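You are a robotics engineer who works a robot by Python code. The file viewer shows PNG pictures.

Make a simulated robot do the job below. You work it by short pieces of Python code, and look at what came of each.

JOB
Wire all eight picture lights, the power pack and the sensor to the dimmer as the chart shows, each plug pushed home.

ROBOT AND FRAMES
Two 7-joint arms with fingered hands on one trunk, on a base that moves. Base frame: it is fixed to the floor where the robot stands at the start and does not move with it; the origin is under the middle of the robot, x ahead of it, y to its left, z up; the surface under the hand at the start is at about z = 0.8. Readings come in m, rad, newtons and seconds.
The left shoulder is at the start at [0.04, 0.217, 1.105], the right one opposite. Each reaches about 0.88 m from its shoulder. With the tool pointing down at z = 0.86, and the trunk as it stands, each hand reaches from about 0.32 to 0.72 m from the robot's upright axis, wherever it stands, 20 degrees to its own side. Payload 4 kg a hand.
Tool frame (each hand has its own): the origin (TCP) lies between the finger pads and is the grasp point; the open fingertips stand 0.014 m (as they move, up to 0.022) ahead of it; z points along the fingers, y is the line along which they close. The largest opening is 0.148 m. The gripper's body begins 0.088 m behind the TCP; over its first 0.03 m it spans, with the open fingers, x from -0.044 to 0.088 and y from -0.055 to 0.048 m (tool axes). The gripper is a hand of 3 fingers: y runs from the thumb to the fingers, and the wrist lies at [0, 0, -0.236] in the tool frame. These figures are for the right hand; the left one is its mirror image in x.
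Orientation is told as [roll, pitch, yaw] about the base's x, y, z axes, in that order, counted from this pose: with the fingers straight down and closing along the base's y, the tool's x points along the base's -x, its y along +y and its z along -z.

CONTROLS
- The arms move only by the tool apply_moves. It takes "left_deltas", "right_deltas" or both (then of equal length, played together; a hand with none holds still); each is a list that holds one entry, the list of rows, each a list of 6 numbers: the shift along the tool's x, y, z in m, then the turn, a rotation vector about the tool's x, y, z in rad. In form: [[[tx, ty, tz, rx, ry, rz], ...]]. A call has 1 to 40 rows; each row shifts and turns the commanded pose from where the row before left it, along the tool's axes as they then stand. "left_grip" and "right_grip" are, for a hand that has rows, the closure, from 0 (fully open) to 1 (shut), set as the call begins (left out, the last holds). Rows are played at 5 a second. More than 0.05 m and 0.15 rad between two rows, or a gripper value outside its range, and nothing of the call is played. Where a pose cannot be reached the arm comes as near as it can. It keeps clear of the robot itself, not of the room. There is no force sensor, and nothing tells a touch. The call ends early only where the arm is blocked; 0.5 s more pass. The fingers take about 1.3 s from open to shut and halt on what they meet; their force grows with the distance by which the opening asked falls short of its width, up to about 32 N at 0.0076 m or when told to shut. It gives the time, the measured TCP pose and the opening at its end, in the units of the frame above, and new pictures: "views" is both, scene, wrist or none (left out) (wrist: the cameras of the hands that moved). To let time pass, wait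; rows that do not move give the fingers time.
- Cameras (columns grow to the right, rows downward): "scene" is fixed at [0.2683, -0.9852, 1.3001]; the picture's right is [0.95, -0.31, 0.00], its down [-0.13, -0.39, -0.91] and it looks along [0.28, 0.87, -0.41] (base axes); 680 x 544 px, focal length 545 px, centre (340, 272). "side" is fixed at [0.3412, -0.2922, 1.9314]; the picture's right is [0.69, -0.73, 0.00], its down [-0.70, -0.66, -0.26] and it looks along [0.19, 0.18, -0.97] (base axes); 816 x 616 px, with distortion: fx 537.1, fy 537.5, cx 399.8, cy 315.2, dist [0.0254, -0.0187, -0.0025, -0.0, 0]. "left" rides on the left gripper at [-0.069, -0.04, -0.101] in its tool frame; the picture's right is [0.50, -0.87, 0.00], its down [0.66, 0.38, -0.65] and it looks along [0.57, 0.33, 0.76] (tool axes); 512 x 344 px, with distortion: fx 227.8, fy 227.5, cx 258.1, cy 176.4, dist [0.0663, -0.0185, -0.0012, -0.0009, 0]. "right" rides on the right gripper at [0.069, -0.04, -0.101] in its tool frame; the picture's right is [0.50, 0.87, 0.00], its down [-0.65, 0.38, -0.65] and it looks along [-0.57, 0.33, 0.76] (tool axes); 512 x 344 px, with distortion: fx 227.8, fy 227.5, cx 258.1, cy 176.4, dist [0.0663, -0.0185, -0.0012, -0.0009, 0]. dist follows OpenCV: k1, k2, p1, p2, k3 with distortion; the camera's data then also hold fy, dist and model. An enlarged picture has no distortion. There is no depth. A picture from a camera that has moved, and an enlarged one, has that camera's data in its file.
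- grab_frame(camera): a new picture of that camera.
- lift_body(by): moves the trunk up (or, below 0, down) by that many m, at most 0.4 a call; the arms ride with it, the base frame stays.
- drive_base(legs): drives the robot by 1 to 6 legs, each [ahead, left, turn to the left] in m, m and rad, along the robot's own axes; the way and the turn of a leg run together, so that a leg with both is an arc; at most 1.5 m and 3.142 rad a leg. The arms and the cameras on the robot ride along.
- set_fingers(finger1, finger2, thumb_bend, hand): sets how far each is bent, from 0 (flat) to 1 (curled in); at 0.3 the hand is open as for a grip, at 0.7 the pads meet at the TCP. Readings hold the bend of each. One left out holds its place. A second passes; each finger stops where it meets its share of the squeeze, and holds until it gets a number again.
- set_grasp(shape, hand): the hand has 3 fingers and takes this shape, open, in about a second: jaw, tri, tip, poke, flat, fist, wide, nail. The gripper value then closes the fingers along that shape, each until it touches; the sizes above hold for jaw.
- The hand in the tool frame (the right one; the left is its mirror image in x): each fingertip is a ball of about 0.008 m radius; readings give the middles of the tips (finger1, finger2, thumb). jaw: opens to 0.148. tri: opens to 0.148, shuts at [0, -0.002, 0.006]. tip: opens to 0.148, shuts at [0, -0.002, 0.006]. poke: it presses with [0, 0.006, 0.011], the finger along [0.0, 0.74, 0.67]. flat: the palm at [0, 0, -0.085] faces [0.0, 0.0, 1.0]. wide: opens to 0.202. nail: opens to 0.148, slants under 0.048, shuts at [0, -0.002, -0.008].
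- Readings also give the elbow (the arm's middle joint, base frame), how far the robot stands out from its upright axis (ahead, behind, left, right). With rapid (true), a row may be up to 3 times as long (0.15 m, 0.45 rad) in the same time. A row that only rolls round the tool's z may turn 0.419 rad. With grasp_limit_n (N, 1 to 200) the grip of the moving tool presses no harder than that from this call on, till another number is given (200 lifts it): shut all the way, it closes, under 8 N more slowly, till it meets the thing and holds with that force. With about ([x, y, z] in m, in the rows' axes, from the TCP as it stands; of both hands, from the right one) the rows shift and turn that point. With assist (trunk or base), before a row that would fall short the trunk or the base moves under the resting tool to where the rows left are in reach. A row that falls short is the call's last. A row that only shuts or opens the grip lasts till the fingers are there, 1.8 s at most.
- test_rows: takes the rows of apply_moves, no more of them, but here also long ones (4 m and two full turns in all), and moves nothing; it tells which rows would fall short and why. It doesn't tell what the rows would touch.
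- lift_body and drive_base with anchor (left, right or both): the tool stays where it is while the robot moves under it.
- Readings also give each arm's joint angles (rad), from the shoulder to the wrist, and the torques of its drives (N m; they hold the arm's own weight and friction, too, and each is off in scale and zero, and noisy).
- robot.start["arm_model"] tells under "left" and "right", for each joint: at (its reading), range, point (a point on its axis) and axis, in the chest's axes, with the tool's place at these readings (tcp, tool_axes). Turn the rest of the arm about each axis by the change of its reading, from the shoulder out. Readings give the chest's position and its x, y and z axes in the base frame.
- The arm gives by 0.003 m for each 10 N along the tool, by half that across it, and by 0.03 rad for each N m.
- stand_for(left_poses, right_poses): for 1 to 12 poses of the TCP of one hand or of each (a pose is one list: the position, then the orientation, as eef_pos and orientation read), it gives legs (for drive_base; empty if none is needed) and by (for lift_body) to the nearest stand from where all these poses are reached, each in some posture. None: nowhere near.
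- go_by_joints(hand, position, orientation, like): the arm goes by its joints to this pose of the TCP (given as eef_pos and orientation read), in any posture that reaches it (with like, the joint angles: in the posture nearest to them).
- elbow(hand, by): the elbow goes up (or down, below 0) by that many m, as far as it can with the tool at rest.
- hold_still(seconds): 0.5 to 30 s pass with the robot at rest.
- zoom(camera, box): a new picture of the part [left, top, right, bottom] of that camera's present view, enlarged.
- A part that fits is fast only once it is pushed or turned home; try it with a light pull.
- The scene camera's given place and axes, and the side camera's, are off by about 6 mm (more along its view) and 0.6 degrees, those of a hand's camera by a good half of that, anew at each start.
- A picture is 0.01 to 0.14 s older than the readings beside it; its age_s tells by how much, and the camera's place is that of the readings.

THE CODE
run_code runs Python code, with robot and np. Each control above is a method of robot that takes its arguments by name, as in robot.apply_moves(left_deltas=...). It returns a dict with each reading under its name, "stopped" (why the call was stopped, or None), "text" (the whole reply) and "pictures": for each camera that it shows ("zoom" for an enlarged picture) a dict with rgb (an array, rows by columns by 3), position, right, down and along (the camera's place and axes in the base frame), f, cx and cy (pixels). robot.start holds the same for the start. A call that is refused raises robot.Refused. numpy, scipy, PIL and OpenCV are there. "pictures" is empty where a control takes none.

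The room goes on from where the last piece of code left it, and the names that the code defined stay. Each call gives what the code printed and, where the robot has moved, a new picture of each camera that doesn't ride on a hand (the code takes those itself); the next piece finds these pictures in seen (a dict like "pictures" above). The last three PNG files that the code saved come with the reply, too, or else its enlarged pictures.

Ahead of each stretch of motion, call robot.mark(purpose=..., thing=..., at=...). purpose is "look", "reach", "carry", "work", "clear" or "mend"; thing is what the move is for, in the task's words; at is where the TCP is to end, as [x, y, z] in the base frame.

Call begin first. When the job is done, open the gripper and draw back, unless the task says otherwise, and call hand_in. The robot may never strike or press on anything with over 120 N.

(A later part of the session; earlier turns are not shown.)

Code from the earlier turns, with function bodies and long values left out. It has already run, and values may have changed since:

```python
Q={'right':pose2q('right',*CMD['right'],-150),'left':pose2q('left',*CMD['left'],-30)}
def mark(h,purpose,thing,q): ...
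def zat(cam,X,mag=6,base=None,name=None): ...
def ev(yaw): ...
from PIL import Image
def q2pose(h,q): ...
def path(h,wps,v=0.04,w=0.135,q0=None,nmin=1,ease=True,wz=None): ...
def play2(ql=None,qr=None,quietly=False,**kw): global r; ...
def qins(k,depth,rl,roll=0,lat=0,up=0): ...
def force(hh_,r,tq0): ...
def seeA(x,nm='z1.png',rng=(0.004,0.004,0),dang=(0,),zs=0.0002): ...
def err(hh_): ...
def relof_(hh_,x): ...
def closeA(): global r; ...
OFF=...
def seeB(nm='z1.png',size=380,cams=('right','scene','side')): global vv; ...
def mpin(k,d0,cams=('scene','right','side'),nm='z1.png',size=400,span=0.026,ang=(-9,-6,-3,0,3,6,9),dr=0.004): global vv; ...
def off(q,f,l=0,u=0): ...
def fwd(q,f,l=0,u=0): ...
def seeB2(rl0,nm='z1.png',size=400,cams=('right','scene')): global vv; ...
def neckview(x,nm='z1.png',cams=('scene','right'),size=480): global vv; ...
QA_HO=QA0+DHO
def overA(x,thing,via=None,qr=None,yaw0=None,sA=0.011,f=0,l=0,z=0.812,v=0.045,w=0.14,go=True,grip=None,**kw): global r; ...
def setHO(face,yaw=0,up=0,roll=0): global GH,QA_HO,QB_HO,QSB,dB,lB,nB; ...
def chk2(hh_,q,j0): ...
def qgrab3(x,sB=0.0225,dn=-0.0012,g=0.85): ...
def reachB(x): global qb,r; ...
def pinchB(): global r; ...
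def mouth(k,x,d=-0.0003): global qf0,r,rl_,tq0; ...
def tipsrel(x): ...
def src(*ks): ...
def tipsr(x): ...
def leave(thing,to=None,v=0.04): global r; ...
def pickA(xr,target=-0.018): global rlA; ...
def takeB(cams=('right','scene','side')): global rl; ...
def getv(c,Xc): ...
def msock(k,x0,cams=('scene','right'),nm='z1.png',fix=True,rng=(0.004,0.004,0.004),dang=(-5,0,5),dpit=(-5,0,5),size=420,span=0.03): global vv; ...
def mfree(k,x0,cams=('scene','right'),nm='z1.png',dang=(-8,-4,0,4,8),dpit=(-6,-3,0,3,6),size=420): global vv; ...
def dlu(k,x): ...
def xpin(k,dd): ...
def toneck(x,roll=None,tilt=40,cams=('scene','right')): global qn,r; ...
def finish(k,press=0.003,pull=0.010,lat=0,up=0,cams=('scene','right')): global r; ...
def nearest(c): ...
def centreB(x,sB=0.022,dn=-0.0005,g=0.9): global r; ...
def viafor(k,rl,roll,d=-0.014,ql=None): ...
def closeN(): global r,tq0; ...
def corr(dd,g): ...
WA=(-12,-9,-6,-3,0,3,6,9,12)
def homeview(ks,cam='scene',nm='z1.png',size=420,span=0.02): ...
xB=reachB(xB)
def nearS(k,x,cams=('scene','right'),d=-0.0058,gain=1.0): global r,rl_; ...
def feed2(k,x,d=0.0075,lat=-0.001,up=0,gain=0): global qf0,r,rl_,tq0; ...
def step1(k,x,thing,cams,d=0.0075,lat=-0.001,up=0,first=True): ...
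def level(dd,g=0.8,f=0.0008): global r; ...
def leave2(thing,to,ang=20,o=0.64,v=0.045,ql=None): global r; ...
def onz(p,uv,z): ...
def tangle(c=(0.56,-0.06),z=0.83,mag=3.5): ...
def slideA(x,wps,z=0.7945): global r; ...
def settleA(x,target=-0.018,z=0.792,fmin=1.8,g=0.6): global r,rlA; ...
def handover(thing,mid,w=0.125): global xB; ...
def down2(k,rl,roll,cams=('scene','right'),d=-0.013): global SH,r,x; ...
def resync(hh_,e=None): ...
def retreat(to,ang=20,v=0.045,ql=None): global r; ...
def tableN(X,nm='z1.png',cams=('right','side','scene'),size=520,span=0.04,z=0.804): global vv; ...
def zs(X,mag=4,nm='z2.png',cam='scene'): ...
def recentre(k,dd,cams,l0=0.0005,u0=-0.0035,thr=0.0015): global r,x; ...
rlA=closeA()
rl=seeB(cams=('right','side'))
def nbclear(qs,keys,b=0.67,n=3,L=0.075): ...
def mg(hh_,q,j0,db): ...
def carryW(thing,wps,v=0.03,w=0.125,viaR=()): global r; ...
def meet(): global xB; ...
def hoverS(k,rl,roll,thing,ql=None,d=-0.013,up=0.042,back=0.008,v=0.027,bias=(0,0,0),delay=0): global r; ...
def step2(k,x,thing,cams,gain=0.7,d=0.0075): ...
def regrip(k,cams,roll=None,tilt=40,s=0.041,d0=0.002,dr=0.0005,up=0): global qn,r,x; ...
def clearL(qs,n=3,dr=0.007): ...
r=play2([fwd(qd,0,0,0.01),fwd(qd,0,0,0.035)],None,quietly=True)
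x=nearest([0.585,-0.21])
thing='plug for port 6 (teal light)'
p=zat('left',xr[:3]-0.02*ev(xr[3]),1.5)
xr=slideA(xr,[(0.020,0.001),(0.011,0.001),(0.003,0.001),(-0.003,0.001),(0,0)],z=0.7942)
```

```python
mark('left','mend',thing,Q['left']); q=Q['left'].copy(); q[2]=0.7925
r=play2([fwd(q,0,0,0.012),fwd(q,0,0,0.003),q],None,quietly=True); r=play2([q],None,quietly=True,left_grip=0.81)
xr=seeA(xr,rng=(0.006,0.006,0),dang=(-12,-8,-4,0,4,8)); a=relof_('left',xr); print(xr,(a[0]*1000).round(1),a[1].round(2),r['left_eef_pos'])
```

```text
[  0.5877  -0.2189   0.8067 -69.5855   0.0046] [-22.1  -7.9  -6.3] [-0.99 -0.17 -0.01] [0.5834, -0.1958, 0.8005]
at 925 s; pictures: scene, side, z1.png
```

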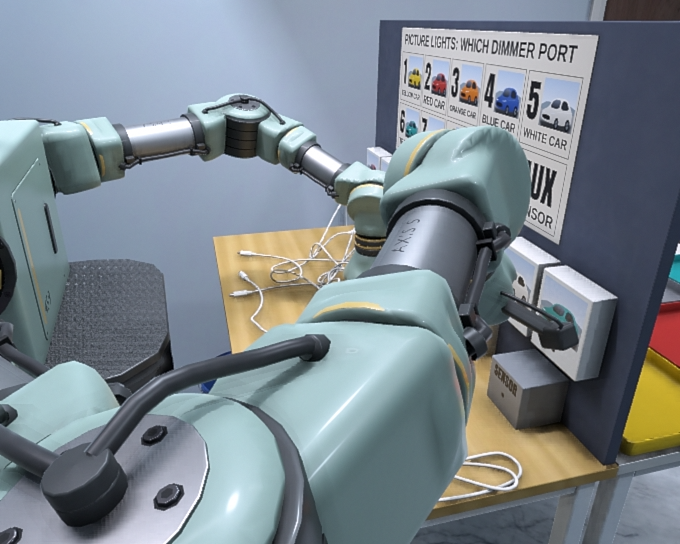

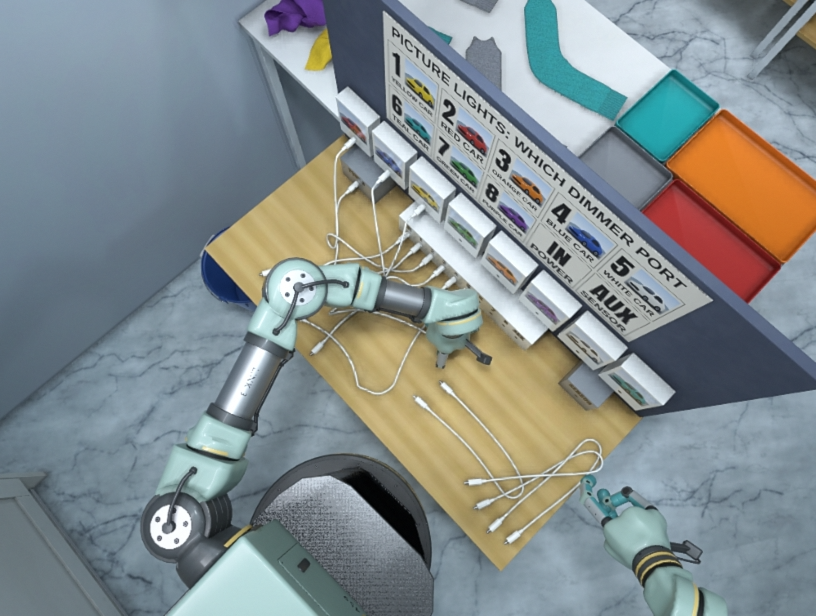

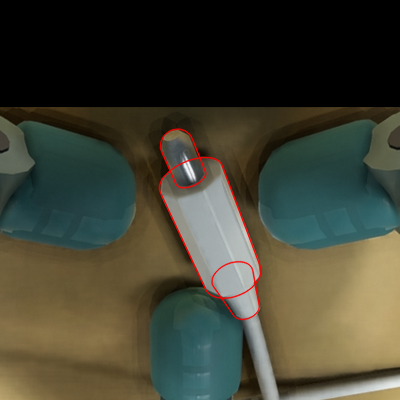

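```python
def settleB(x,target=-0.0172,z=0.7915,g=1.0,hop=0.002):
    global r,rlA
    tq=np.array(r['left_joint torques']); a=relof_('left',x); f=target-a[0][0]; yc=a[0][1]-0.017*a[1][1]+f*a[1][1]; q0=Q['left'].copy(); q=fwd(q0,f,yc+0.004); q[2]=z
    P0=q2pose('left',q)[0]; q[3]+=g*np.degrees(np.arcsin(a[1][1])); q[:2]+=(P0-q2pose('left',q)[0])[:2]
    m=0.5*(q+q0); m[2]=max(q0[2],z+hop+0.001)
    r=play2([m,fwd(q,0,0,hop),q],None,quietly=True); print('F',force('left',r,tq),'tcp z',r['left_eef_pos'][2])
    if r['left_eef_pos'][2]>0.8008: r=play2([fwd(q,0,0,-0.001)],None,quietly=True); print('tcp z',r['left_eef_pos'][2])
    x=seeA(x,nm='z2.png'); a=relof_('left',x); print('ball in tool',(a[0]*1000).round(1),a[1].round(2))
    if -0.0184<a[0][0]<-0.0152 and r['left_eef_pos'][2]<0.8015 and abs(a[1][1])<0.09: rlA=closeA(); return True,x
    return False,x
ok,xr=settleB(xr); print(ok)
```

```text
F [-0.4 -0.3 -2.6] tcp z 0.8005
ball in tool [-18.3  -2.7  -6.4] [-1.    0.01 -0.01]
927.8 [[-0.0142, 0.008, -0.0082], [0.0133, 0.0078, -0.0077], [-0.0004, -0.0168, -0.0076]]
held: score 34 ball [-15.5  -1.7  -5.8] yaw 7.3 pitch -0.1 [[-0.0122, 0.0082, -0.0093], [0.0115, 0.0067, -0.0089], [-0.0001, -0.0161, -0.0076]]
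True
at 929 s; pictures: scene, side, z2.png, z1.png
```

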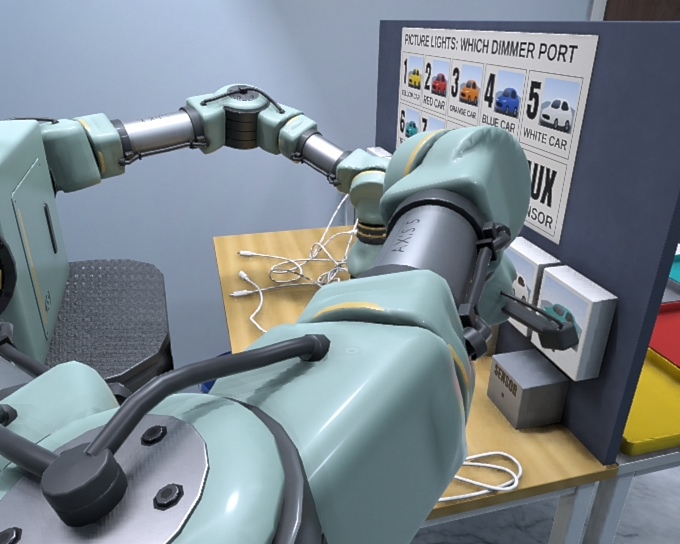

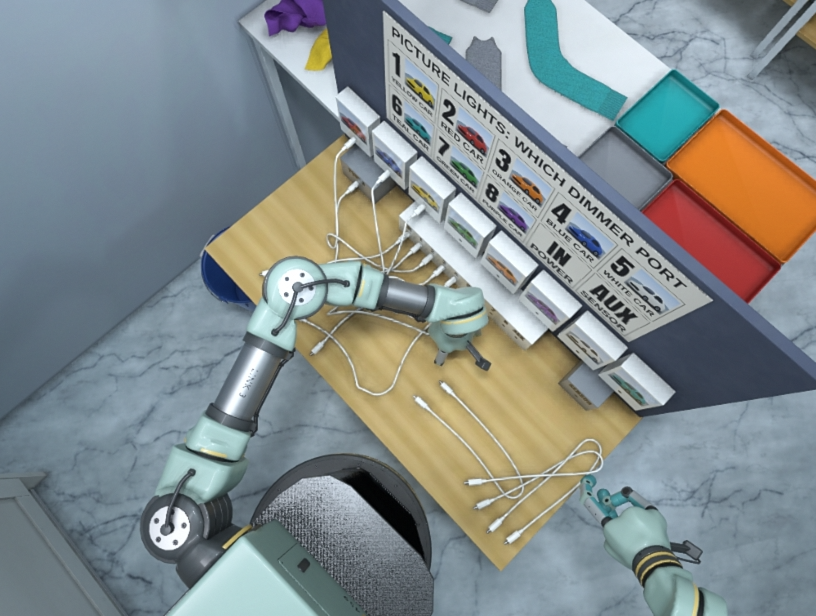

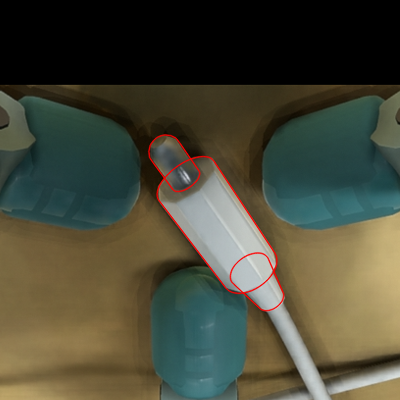

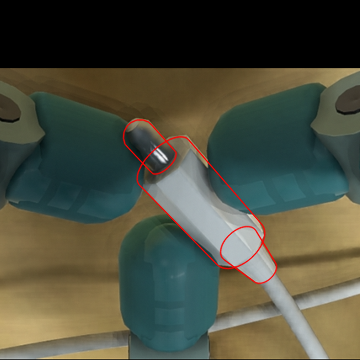

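```python
setHO((0.572,-0.205,0.975),25); q=Q['left'].copy()
wps=[np.r_[q[0]-0.005,q[1],0.875,q[3]+8,0,0,0],np.r_[0.56,-0.20,0.94,75,-18,0,0]]; clearL(path('left',wps+[QA_HO]))
if carryW(thing,wps): print(meet())
```

```text
clearL [('nr1', 'dimmer', 42), ('nr2', 'dimmer', 54), ('nr0', 'dimmer', 57)]
17 clear 0.03 every row is in reach
933.9 [[-0.0112, 0.006, -0.0089], [0.0102, 0.0067, -0.0093], [-0.0007, -0.0142, -0.0079]]
plug [ 0.5763 -0.2017  0.9715 30.2571  3.635 ] score 79 in left [-14.1  -3.4  -3.3] [-0.99  0.11 -0.02]
[(('frT', 'fT-1'), np.float64(1.1)), (('fr0', 'fT-1'), np.float64(2.8)), (('thT', 'fT-1'), np.float64(3.4)), (('frT', 'fT1'), np.float64(5.3))]
[  0.551  -0.216   0.973 385.203  40.165  54.    180.   ] every row is in reach
plug [ 0.5761 -0.2016  0.9715 30.4871  3.9855] score 75 in left [-14.   -3.5  -3.4] [-0.99  0.11 -0.02]
pinch point: sB, n, lateral mm [19.2 -2.6 -2. ]
True
at 936 s; pictures: scene, side, z2.png, z1.png
```

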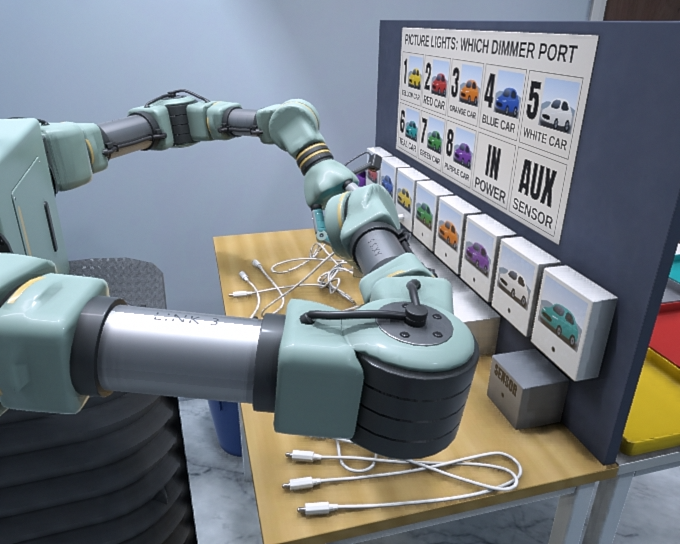

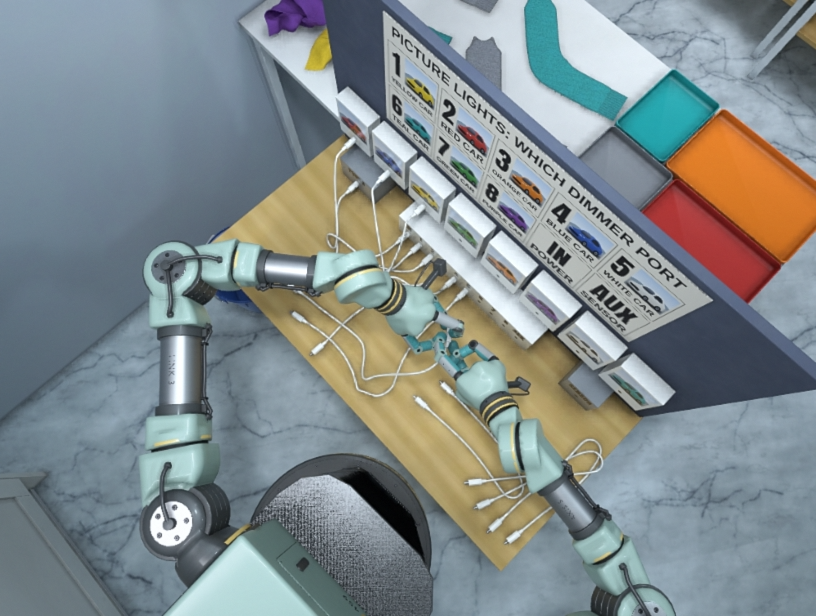

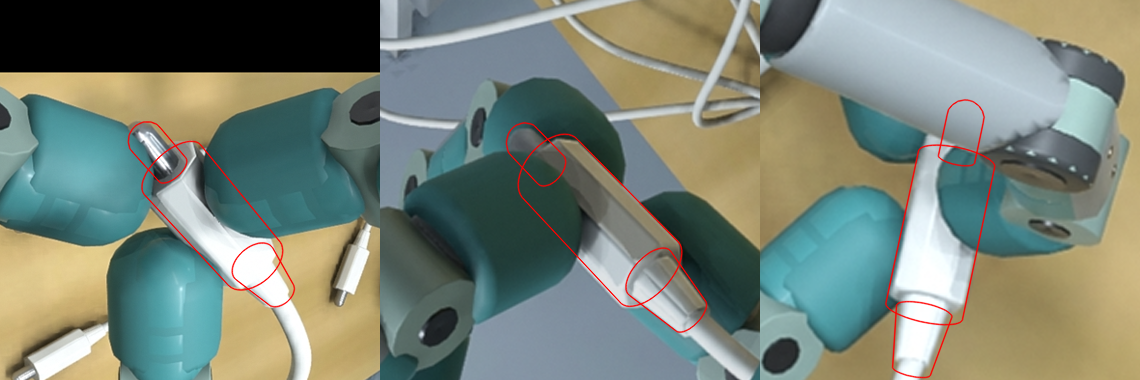

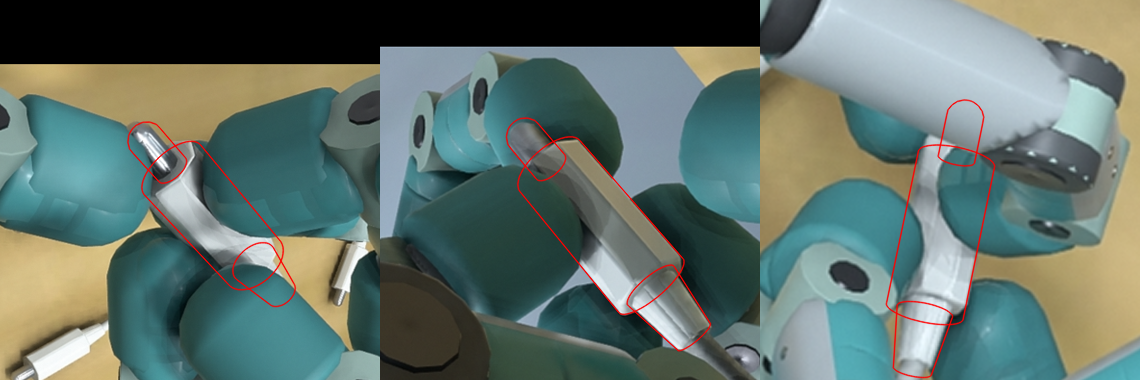

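```python
ok=centreB(xB)
if ok and takeB(cams=('right','side')):
    k='6'; roll=15; q=qins(k,-0.014,rl,roll); print(q.round(3),chk2('right',q,r['right_joint angles']))
```

```text
pinch point: sB, n, lateral mm [19.2 -2.6 -2. ]
pinch point: sB, n, lateral mm [22.1 -0.4 -0.8]
[0.67, 0.64, 1.0] [[0.0103, 0.0052, 0.0084], [-0.0145, 0.0066, 0.0106]] sep 0.0248
941.4 [[0.0069, 0.0012, 0.0049], [-0.0145, 0.0081, 0.0109]]
score 67 50 in pinch [ -3.6 -16.5  26.1] [-0.025 -0.741  0.671] tilt 42.1
s 21.1 n -0.7
[  0.643  -0.195   0.829 355.545  41.754  15.    180.   ] ok(j5 0.15)
at 941 s; pictures: scene, side, z1.png
```

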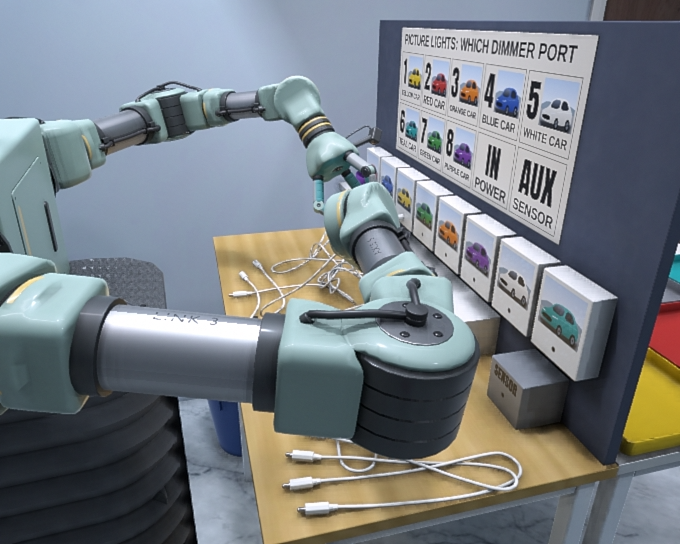

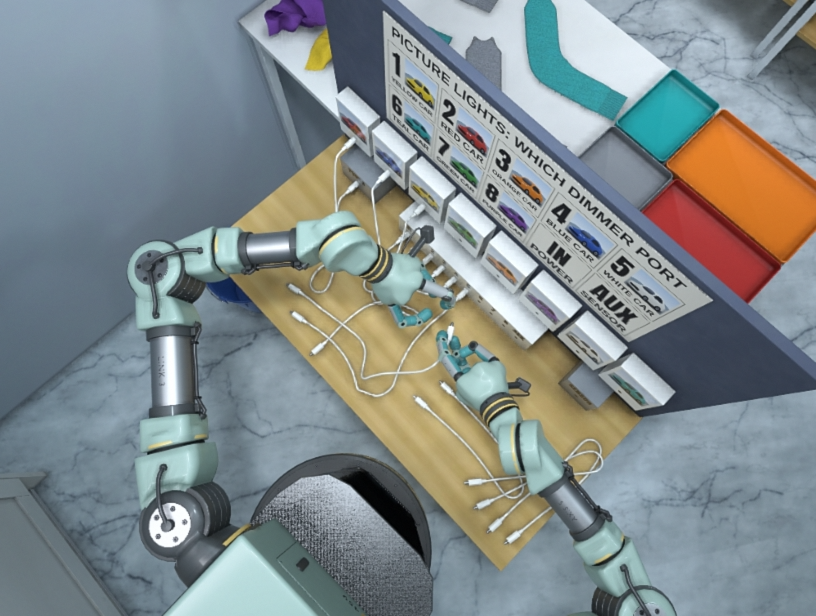

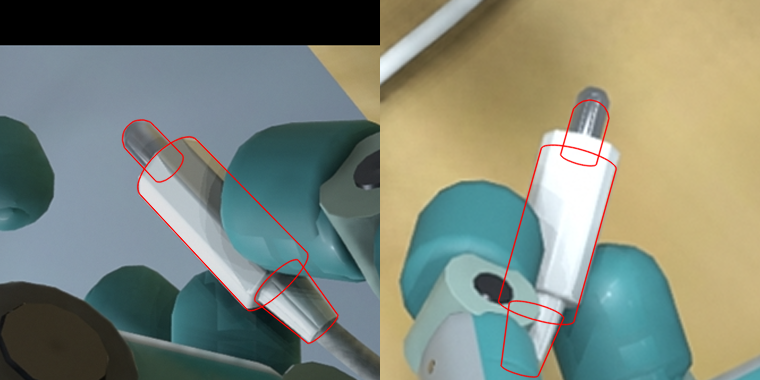

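```python
OFF['scene']=OFF['side']=np.array([0.0022,-0.0014,0.0005]); EB=np.r_[0.0005,-0.0008,0.0024,0,0,0,0]
QL=np.r_[0.44,-0.02,1.0,175,0,0,0]; ql=path('left',[QL],v=0.04,w=0.14); roll=15
if hoverS(k,rl,roll,thing,ql=ql,delay=2):
    rl=seeB(cams=('right','scene')); zs([0.60,-0.18,0.85],3.5)
```

```text
clear [('f20', 'dimmer', 53), ('f10', 'dimmer', 53)]
12 hands 0.03
944.4 [[0.0069, 0.0012, 0.0049], [-0.0157, 0.0075, 0.0113]] [1.674, -0.087, -1.888, 1.447, -2.627, 1.379, 1.587]
score -7 0 in pinch [-3.9 -9.1 18.7] [-0.078 -0.745  0.662] tilt 41.6
at 944 s; pictures: scene, side, z1.png, z2.png
```

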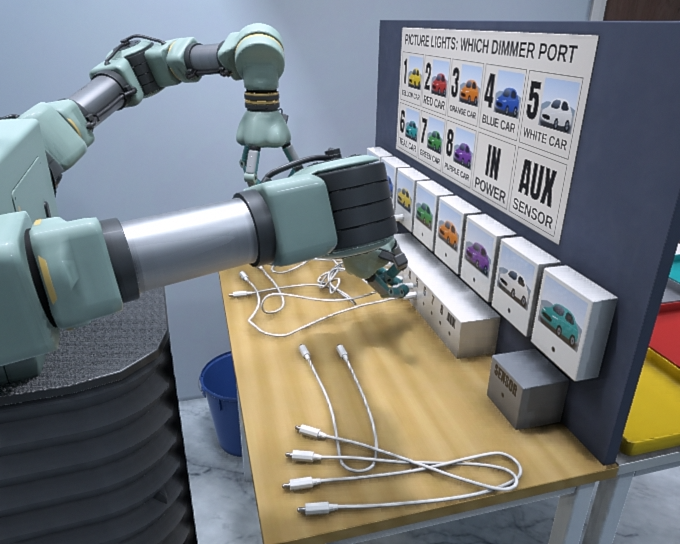

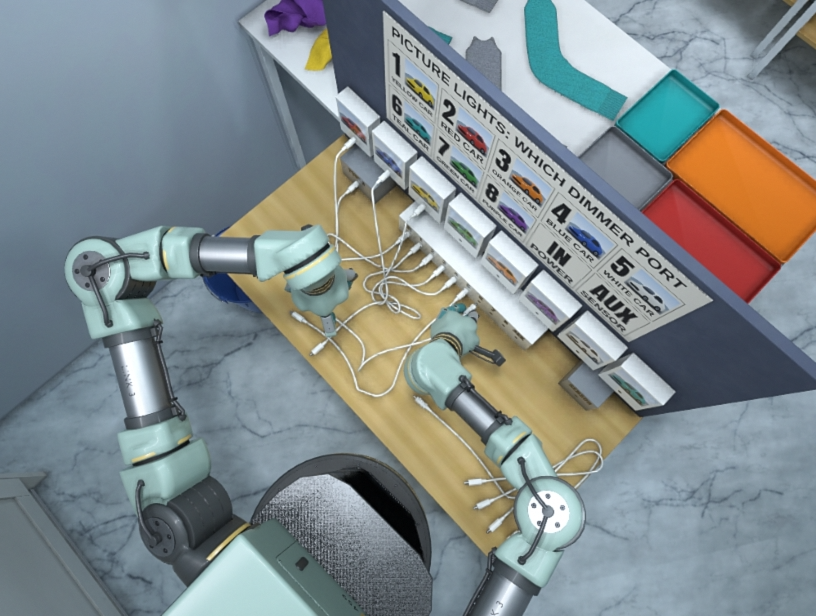

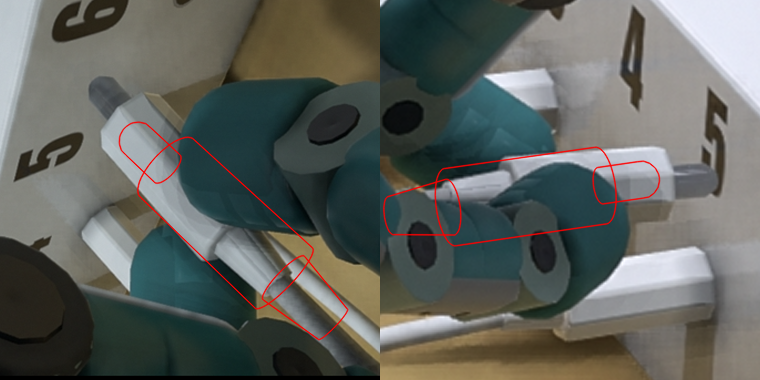

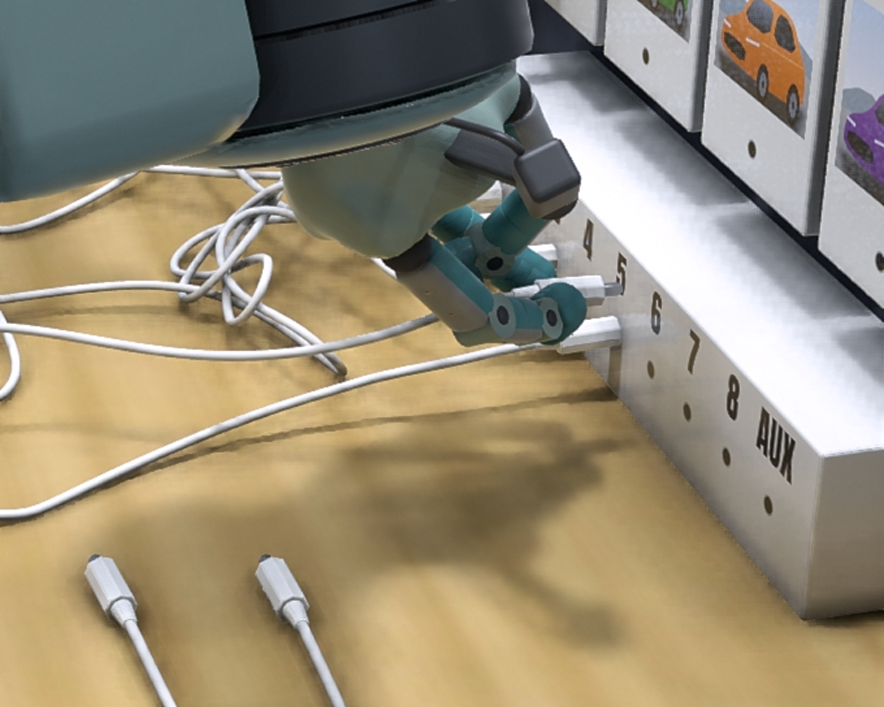

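```python
rl0=(np.array([-0.0036,-0.0165,0.0261]),np.array([-0.025,-0.741,0.671])); rl=seeB2(rl0,nm='z2.png')
if np.linalg.norm(rl[0]-rl0[0])>0.005: rl=rl0
CAMS=('scene','right'); x=down2(k,rl,roll,cams=CAMS); print(r['right_joint angles'],(err('right')[:3]*1000).round(1))
```

```text
in pinch [ -2.7 -16.2  25.2] [-0.024 -0.725  0.688] tilt 43.5 axis at tips [-2.   3.4  6.6]
[[0.0069, 0.0012, 0.0049], [-0.0157, 0.0075, 0.0113]]
scene shift [ 0.1 -0.1 -0.2] ; right shift [ 0.  -0.9 -1.1] ; ball (depth,left,up) [-11.1   1.4  -3.4] yaw err -0.1 pitch 1.1
[1.623, -0.129, -1.988, 1.375, -2.658, 1.278, 1.689] [ 1.3 -3.   1.2]
at 946 s; pictures: scene, side, z2.png, z1.png
```

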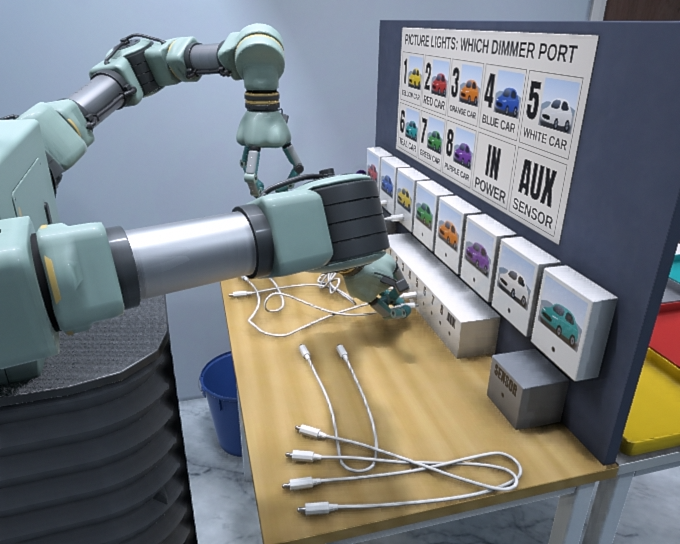

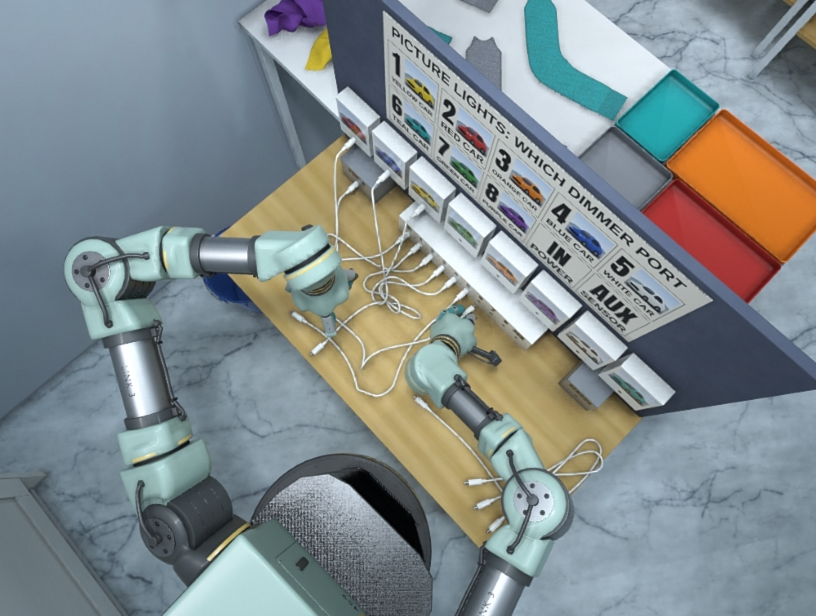

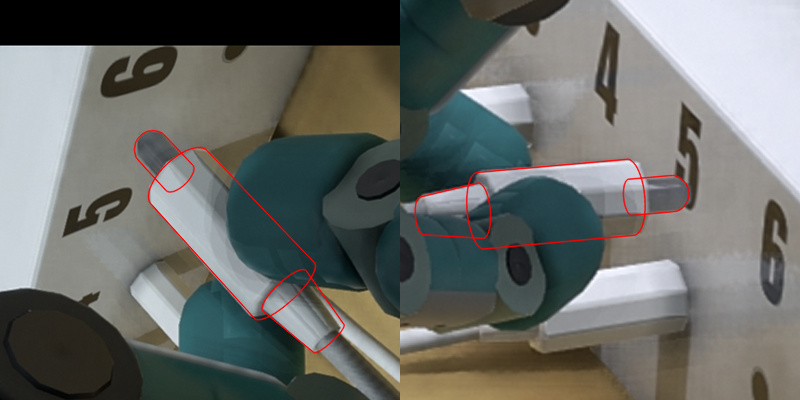

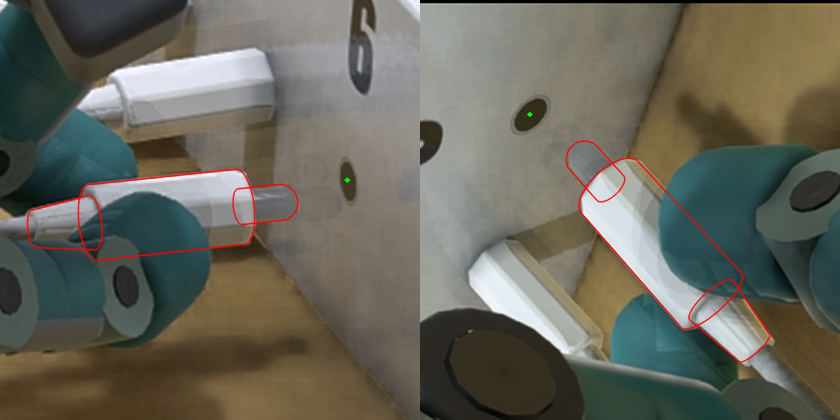

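```python
x,dd=step2(k,x,thing,CAMS,d=0.007)
```

```text
scene shift [ 0.1 -0.1 -0.2] ; right shift [-0.2 -0.4 -0.7] ; ball (depth,left,up) [-7.3 -1.   1.6] yaw err -3.1 pitch -2.2
[1.627, -0.129, -1.988, 1.367, -2.658, 1.278, 1.682]
scene shift [ 0.1 -0.1 -0.2] ; right shift [-0.1 -0.6 -0.7] ; ball (depth,left,up) [-4.3  0.8 -0.7] yaw err -0.3 pitch -0.5
[[0.0054, 0.0015, 0.0052], [-0.0154, 0.01, 0.0107]] F [ 5.5  0.3 -0.4]
depth 1.9 mm (home 6.8) yaw err -0.5 pitch -3.5
at 949 s; pictures: scene, side, z2.png, z1.png
```

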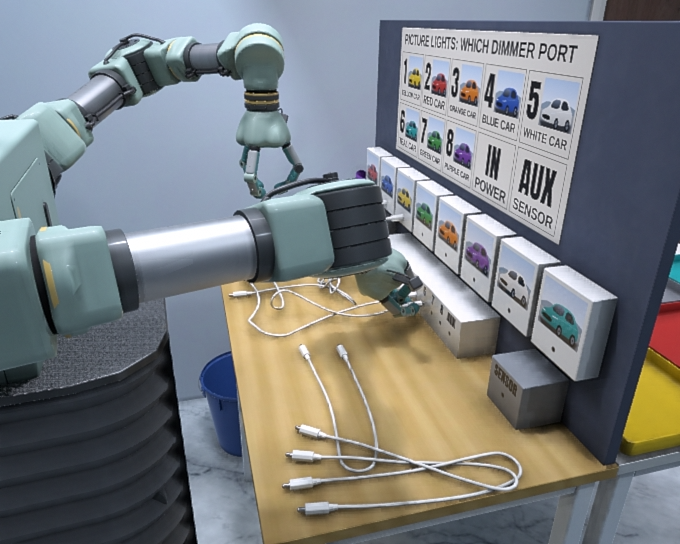

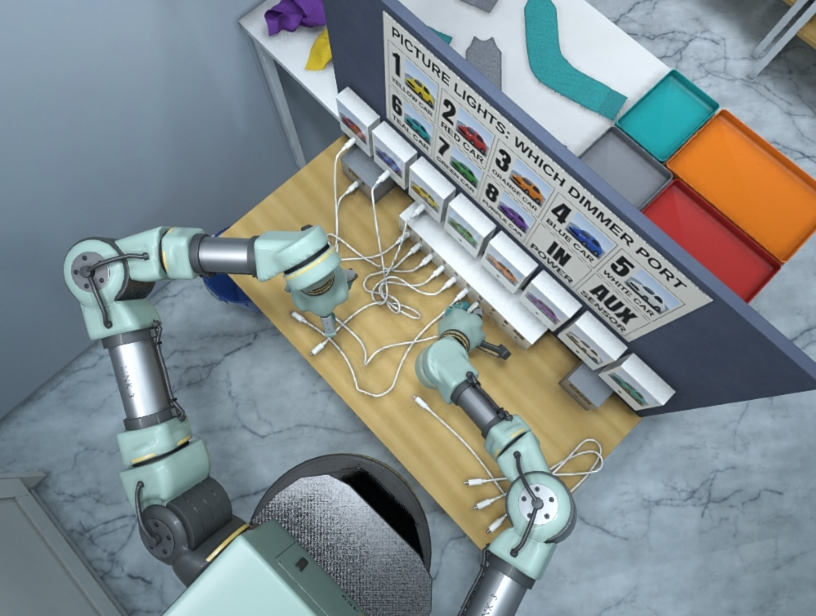

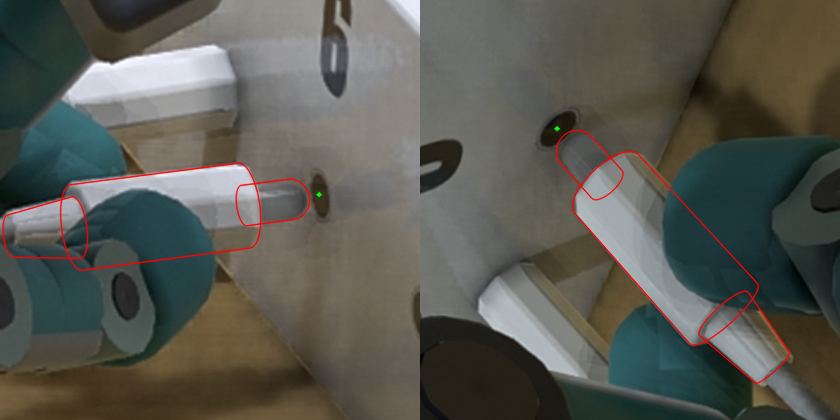

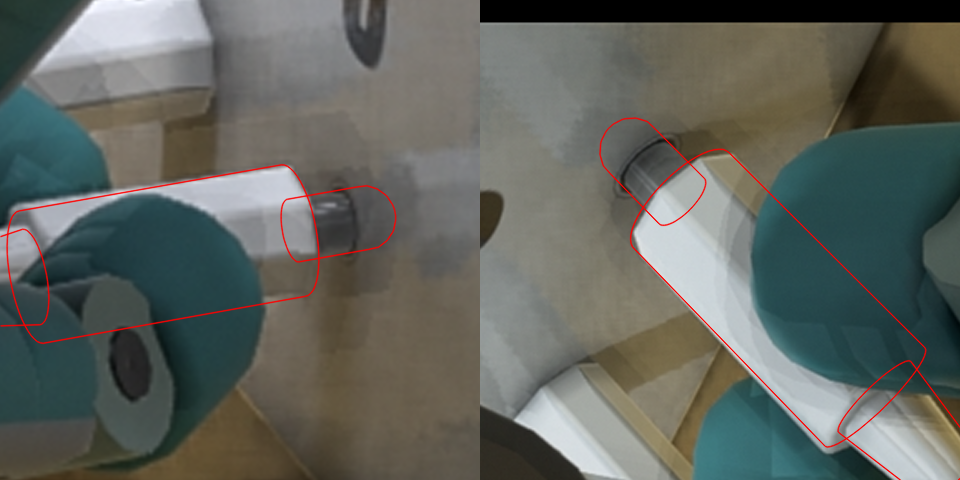

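```python
dd=regrip(k,CAMS,roll=15,tilt=38,s=0.0402,up=0.0002); print(dd)
```

```text
depth 1.5 mm (home 6.8) yaw err 0.6 pitch -2.4
clear [('f10', 'table', 16), ('thumbk', 'dimmer', 18)]
depth 1.6 mm (home 6.8) yaw err 1.7 pitch -0.8
tips in plug frame (s from face, left, up) [[39.5, -16.7, -8.3], [38.6, 18.9, 0.6], [80.5, -3.6, 19.2]]
err [ 1.7 -2.7  2.2]
(np.float64(0.0015669712840954658), np.float64(1.6888555824856446), np.float64(-0.8459812884861219))
at 951 s; pictures: scene, side, z2.png, z1.png
```

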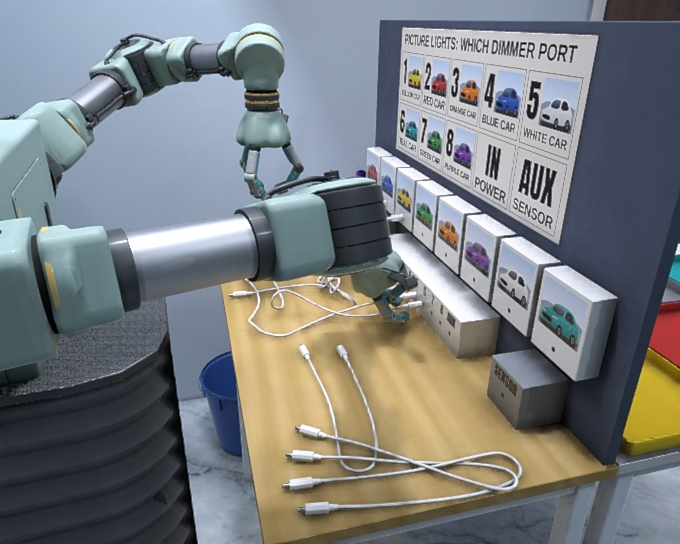

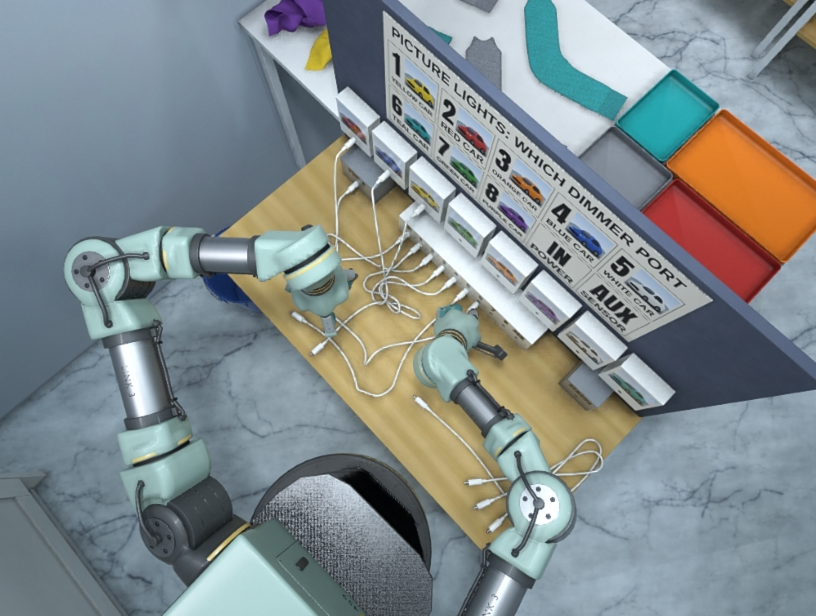

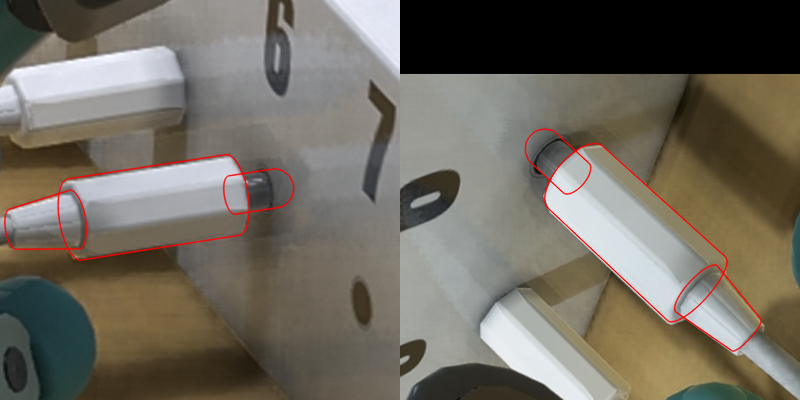

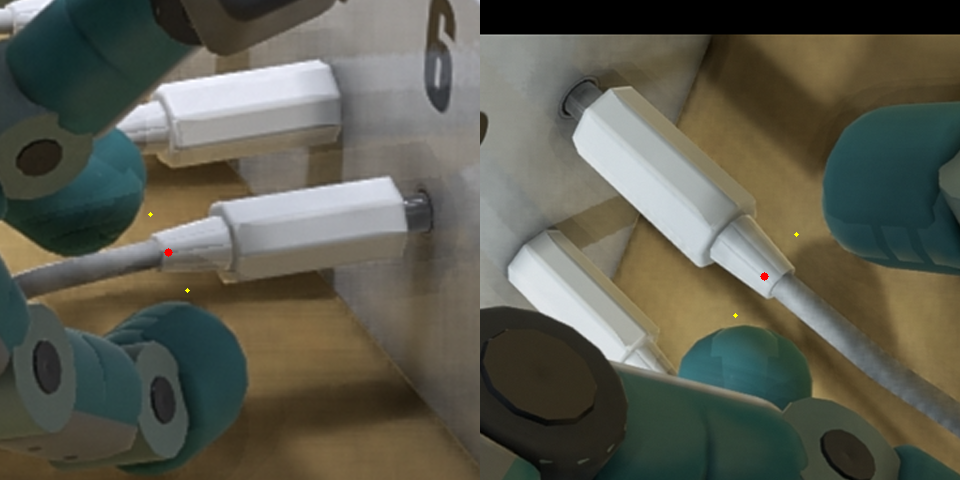

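```python
def closeM(f=0,l=0,u=0,d0=0.002):
    global r
    if max(abs(f),abs(l),abs(u))>0: r=play2(None,[off(Q['right'],f,l,u)],quietly=True)
    closeN(); t=np.array(r['right_fingertips'][:2]); print('sep',round(t[0,0]-t[1,0],4)); return mpin(k,d0,cams=CAMS,dr=0.001,ang=WA,size=480,span=0.03)
dd=closeM(0.0012,0,0.0004)
```

```text
[[0.0088, 0.0036, 0.0063], [-0.0072, 0.0026, 0.0069]] [ 4.3 -0.7 -0.5]
sep 0.016
depth 1.7 mm (home 6.8) yaw err 4.1 pitch 4.1
at 953 s; pictures: scene, side, z1.png
```

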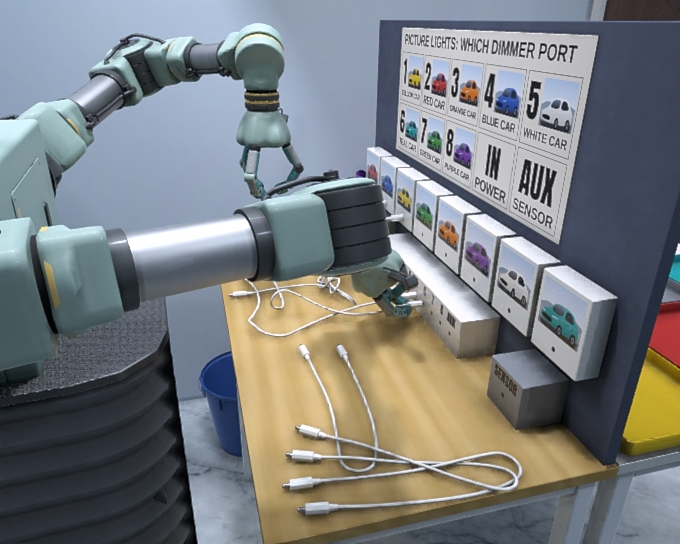

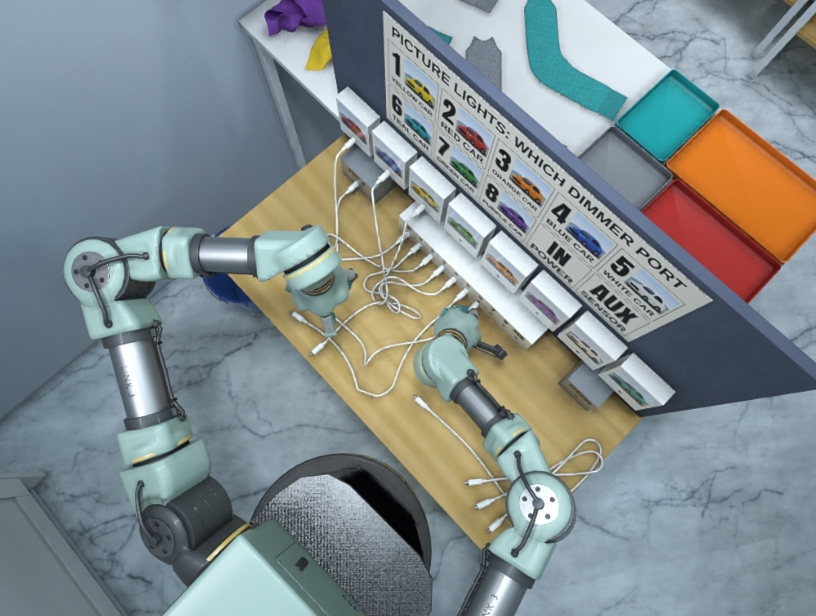

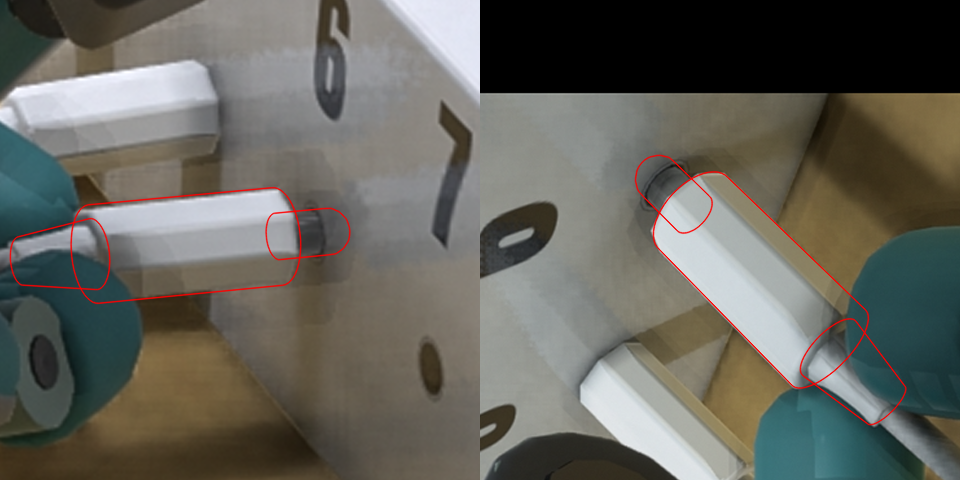

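```python
r=robot.set_fingers(finger1=0.66,finger2=0.66,hand='right'); dd=mpin(k,0.002,cams=CAMS,dr=0.001,ang=WA,size=480,span=0.03,nm='z2.png'); tipsrel(xpin(k,dd)); neckview(xpin(k,dd),cams=CAMS)
```

```text
depth 1.6 mm (home 6.8) yaw err 5.1 pitch 5.1
tips in plug frame (s from face, left, up) [[35.3, -11.4, -9.2], [34.2, 15.4, -3.1], [81.6, -0.2, 12.9]]
at 954 s; pictures: scene, side, z2.png, z1.png
```

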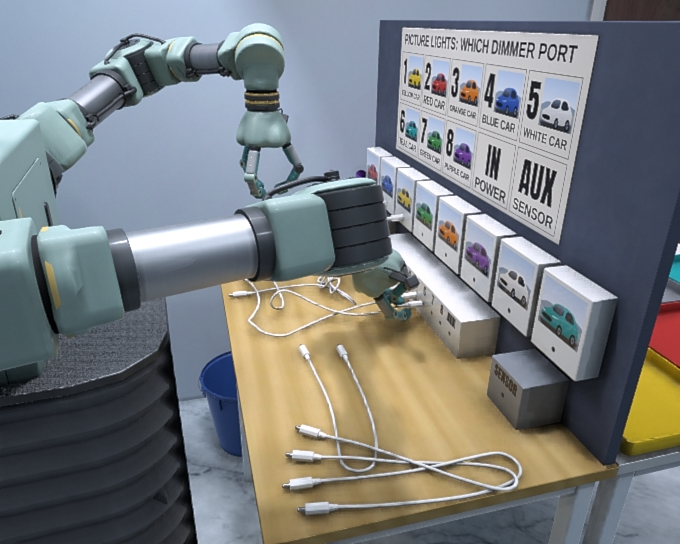

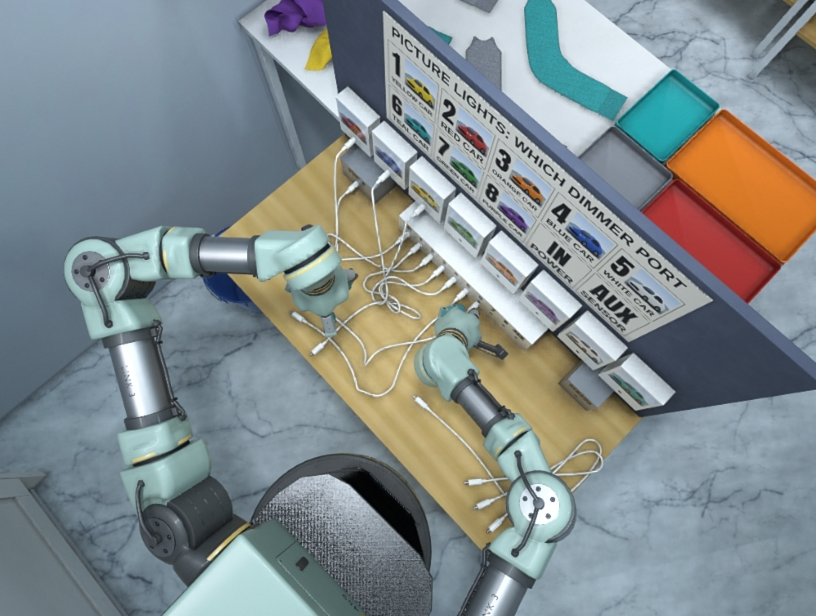

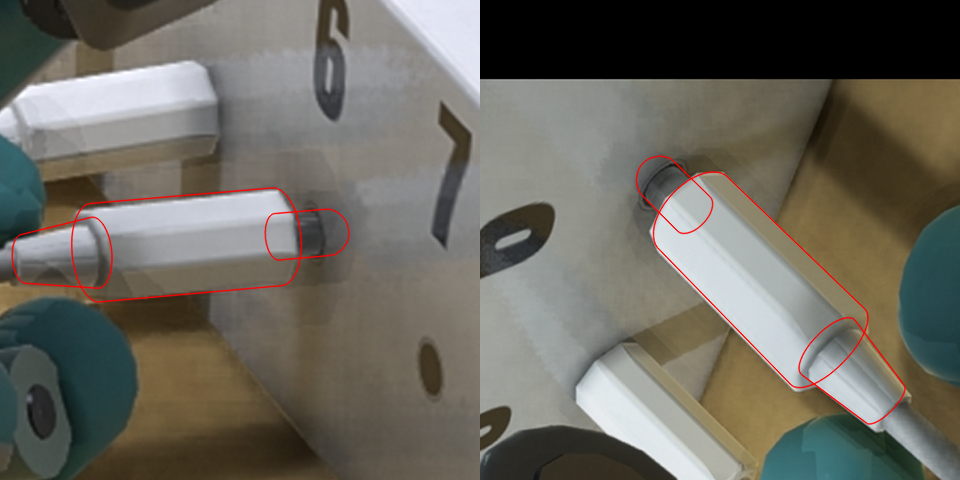

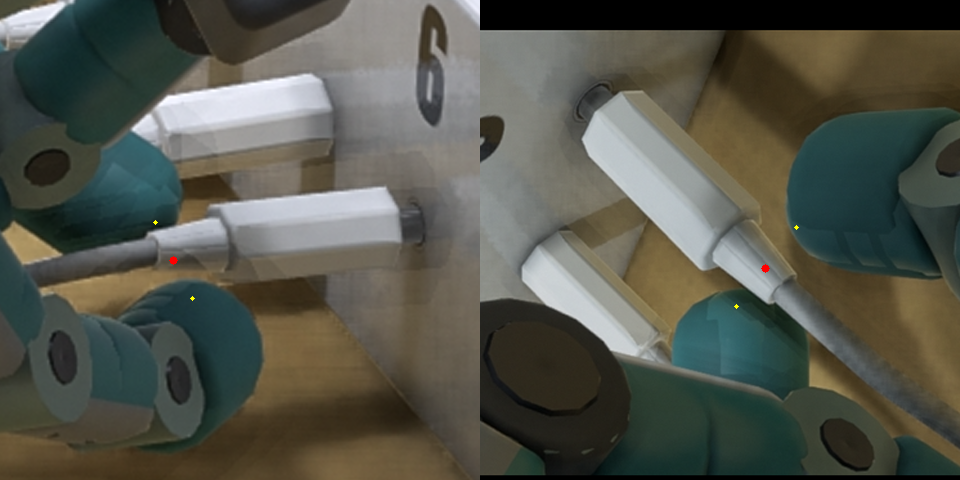

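```python
q=off(Q['right'],0.0003,-0.0012,0.0037); r=play2(None,[q,q],quietly=True); dd=closeM()
```

```text
[[0.0089, 0.003, 0.0063], [-0.008, 0.0033, 0.0064]] [ 3.6  0.8 -0.6]
sep 0.0169
depth 1.9 mm (home 6.8) yaw err 6.3 pitch 6.3
at 956 s; pictures: scene, side, z1.png
```

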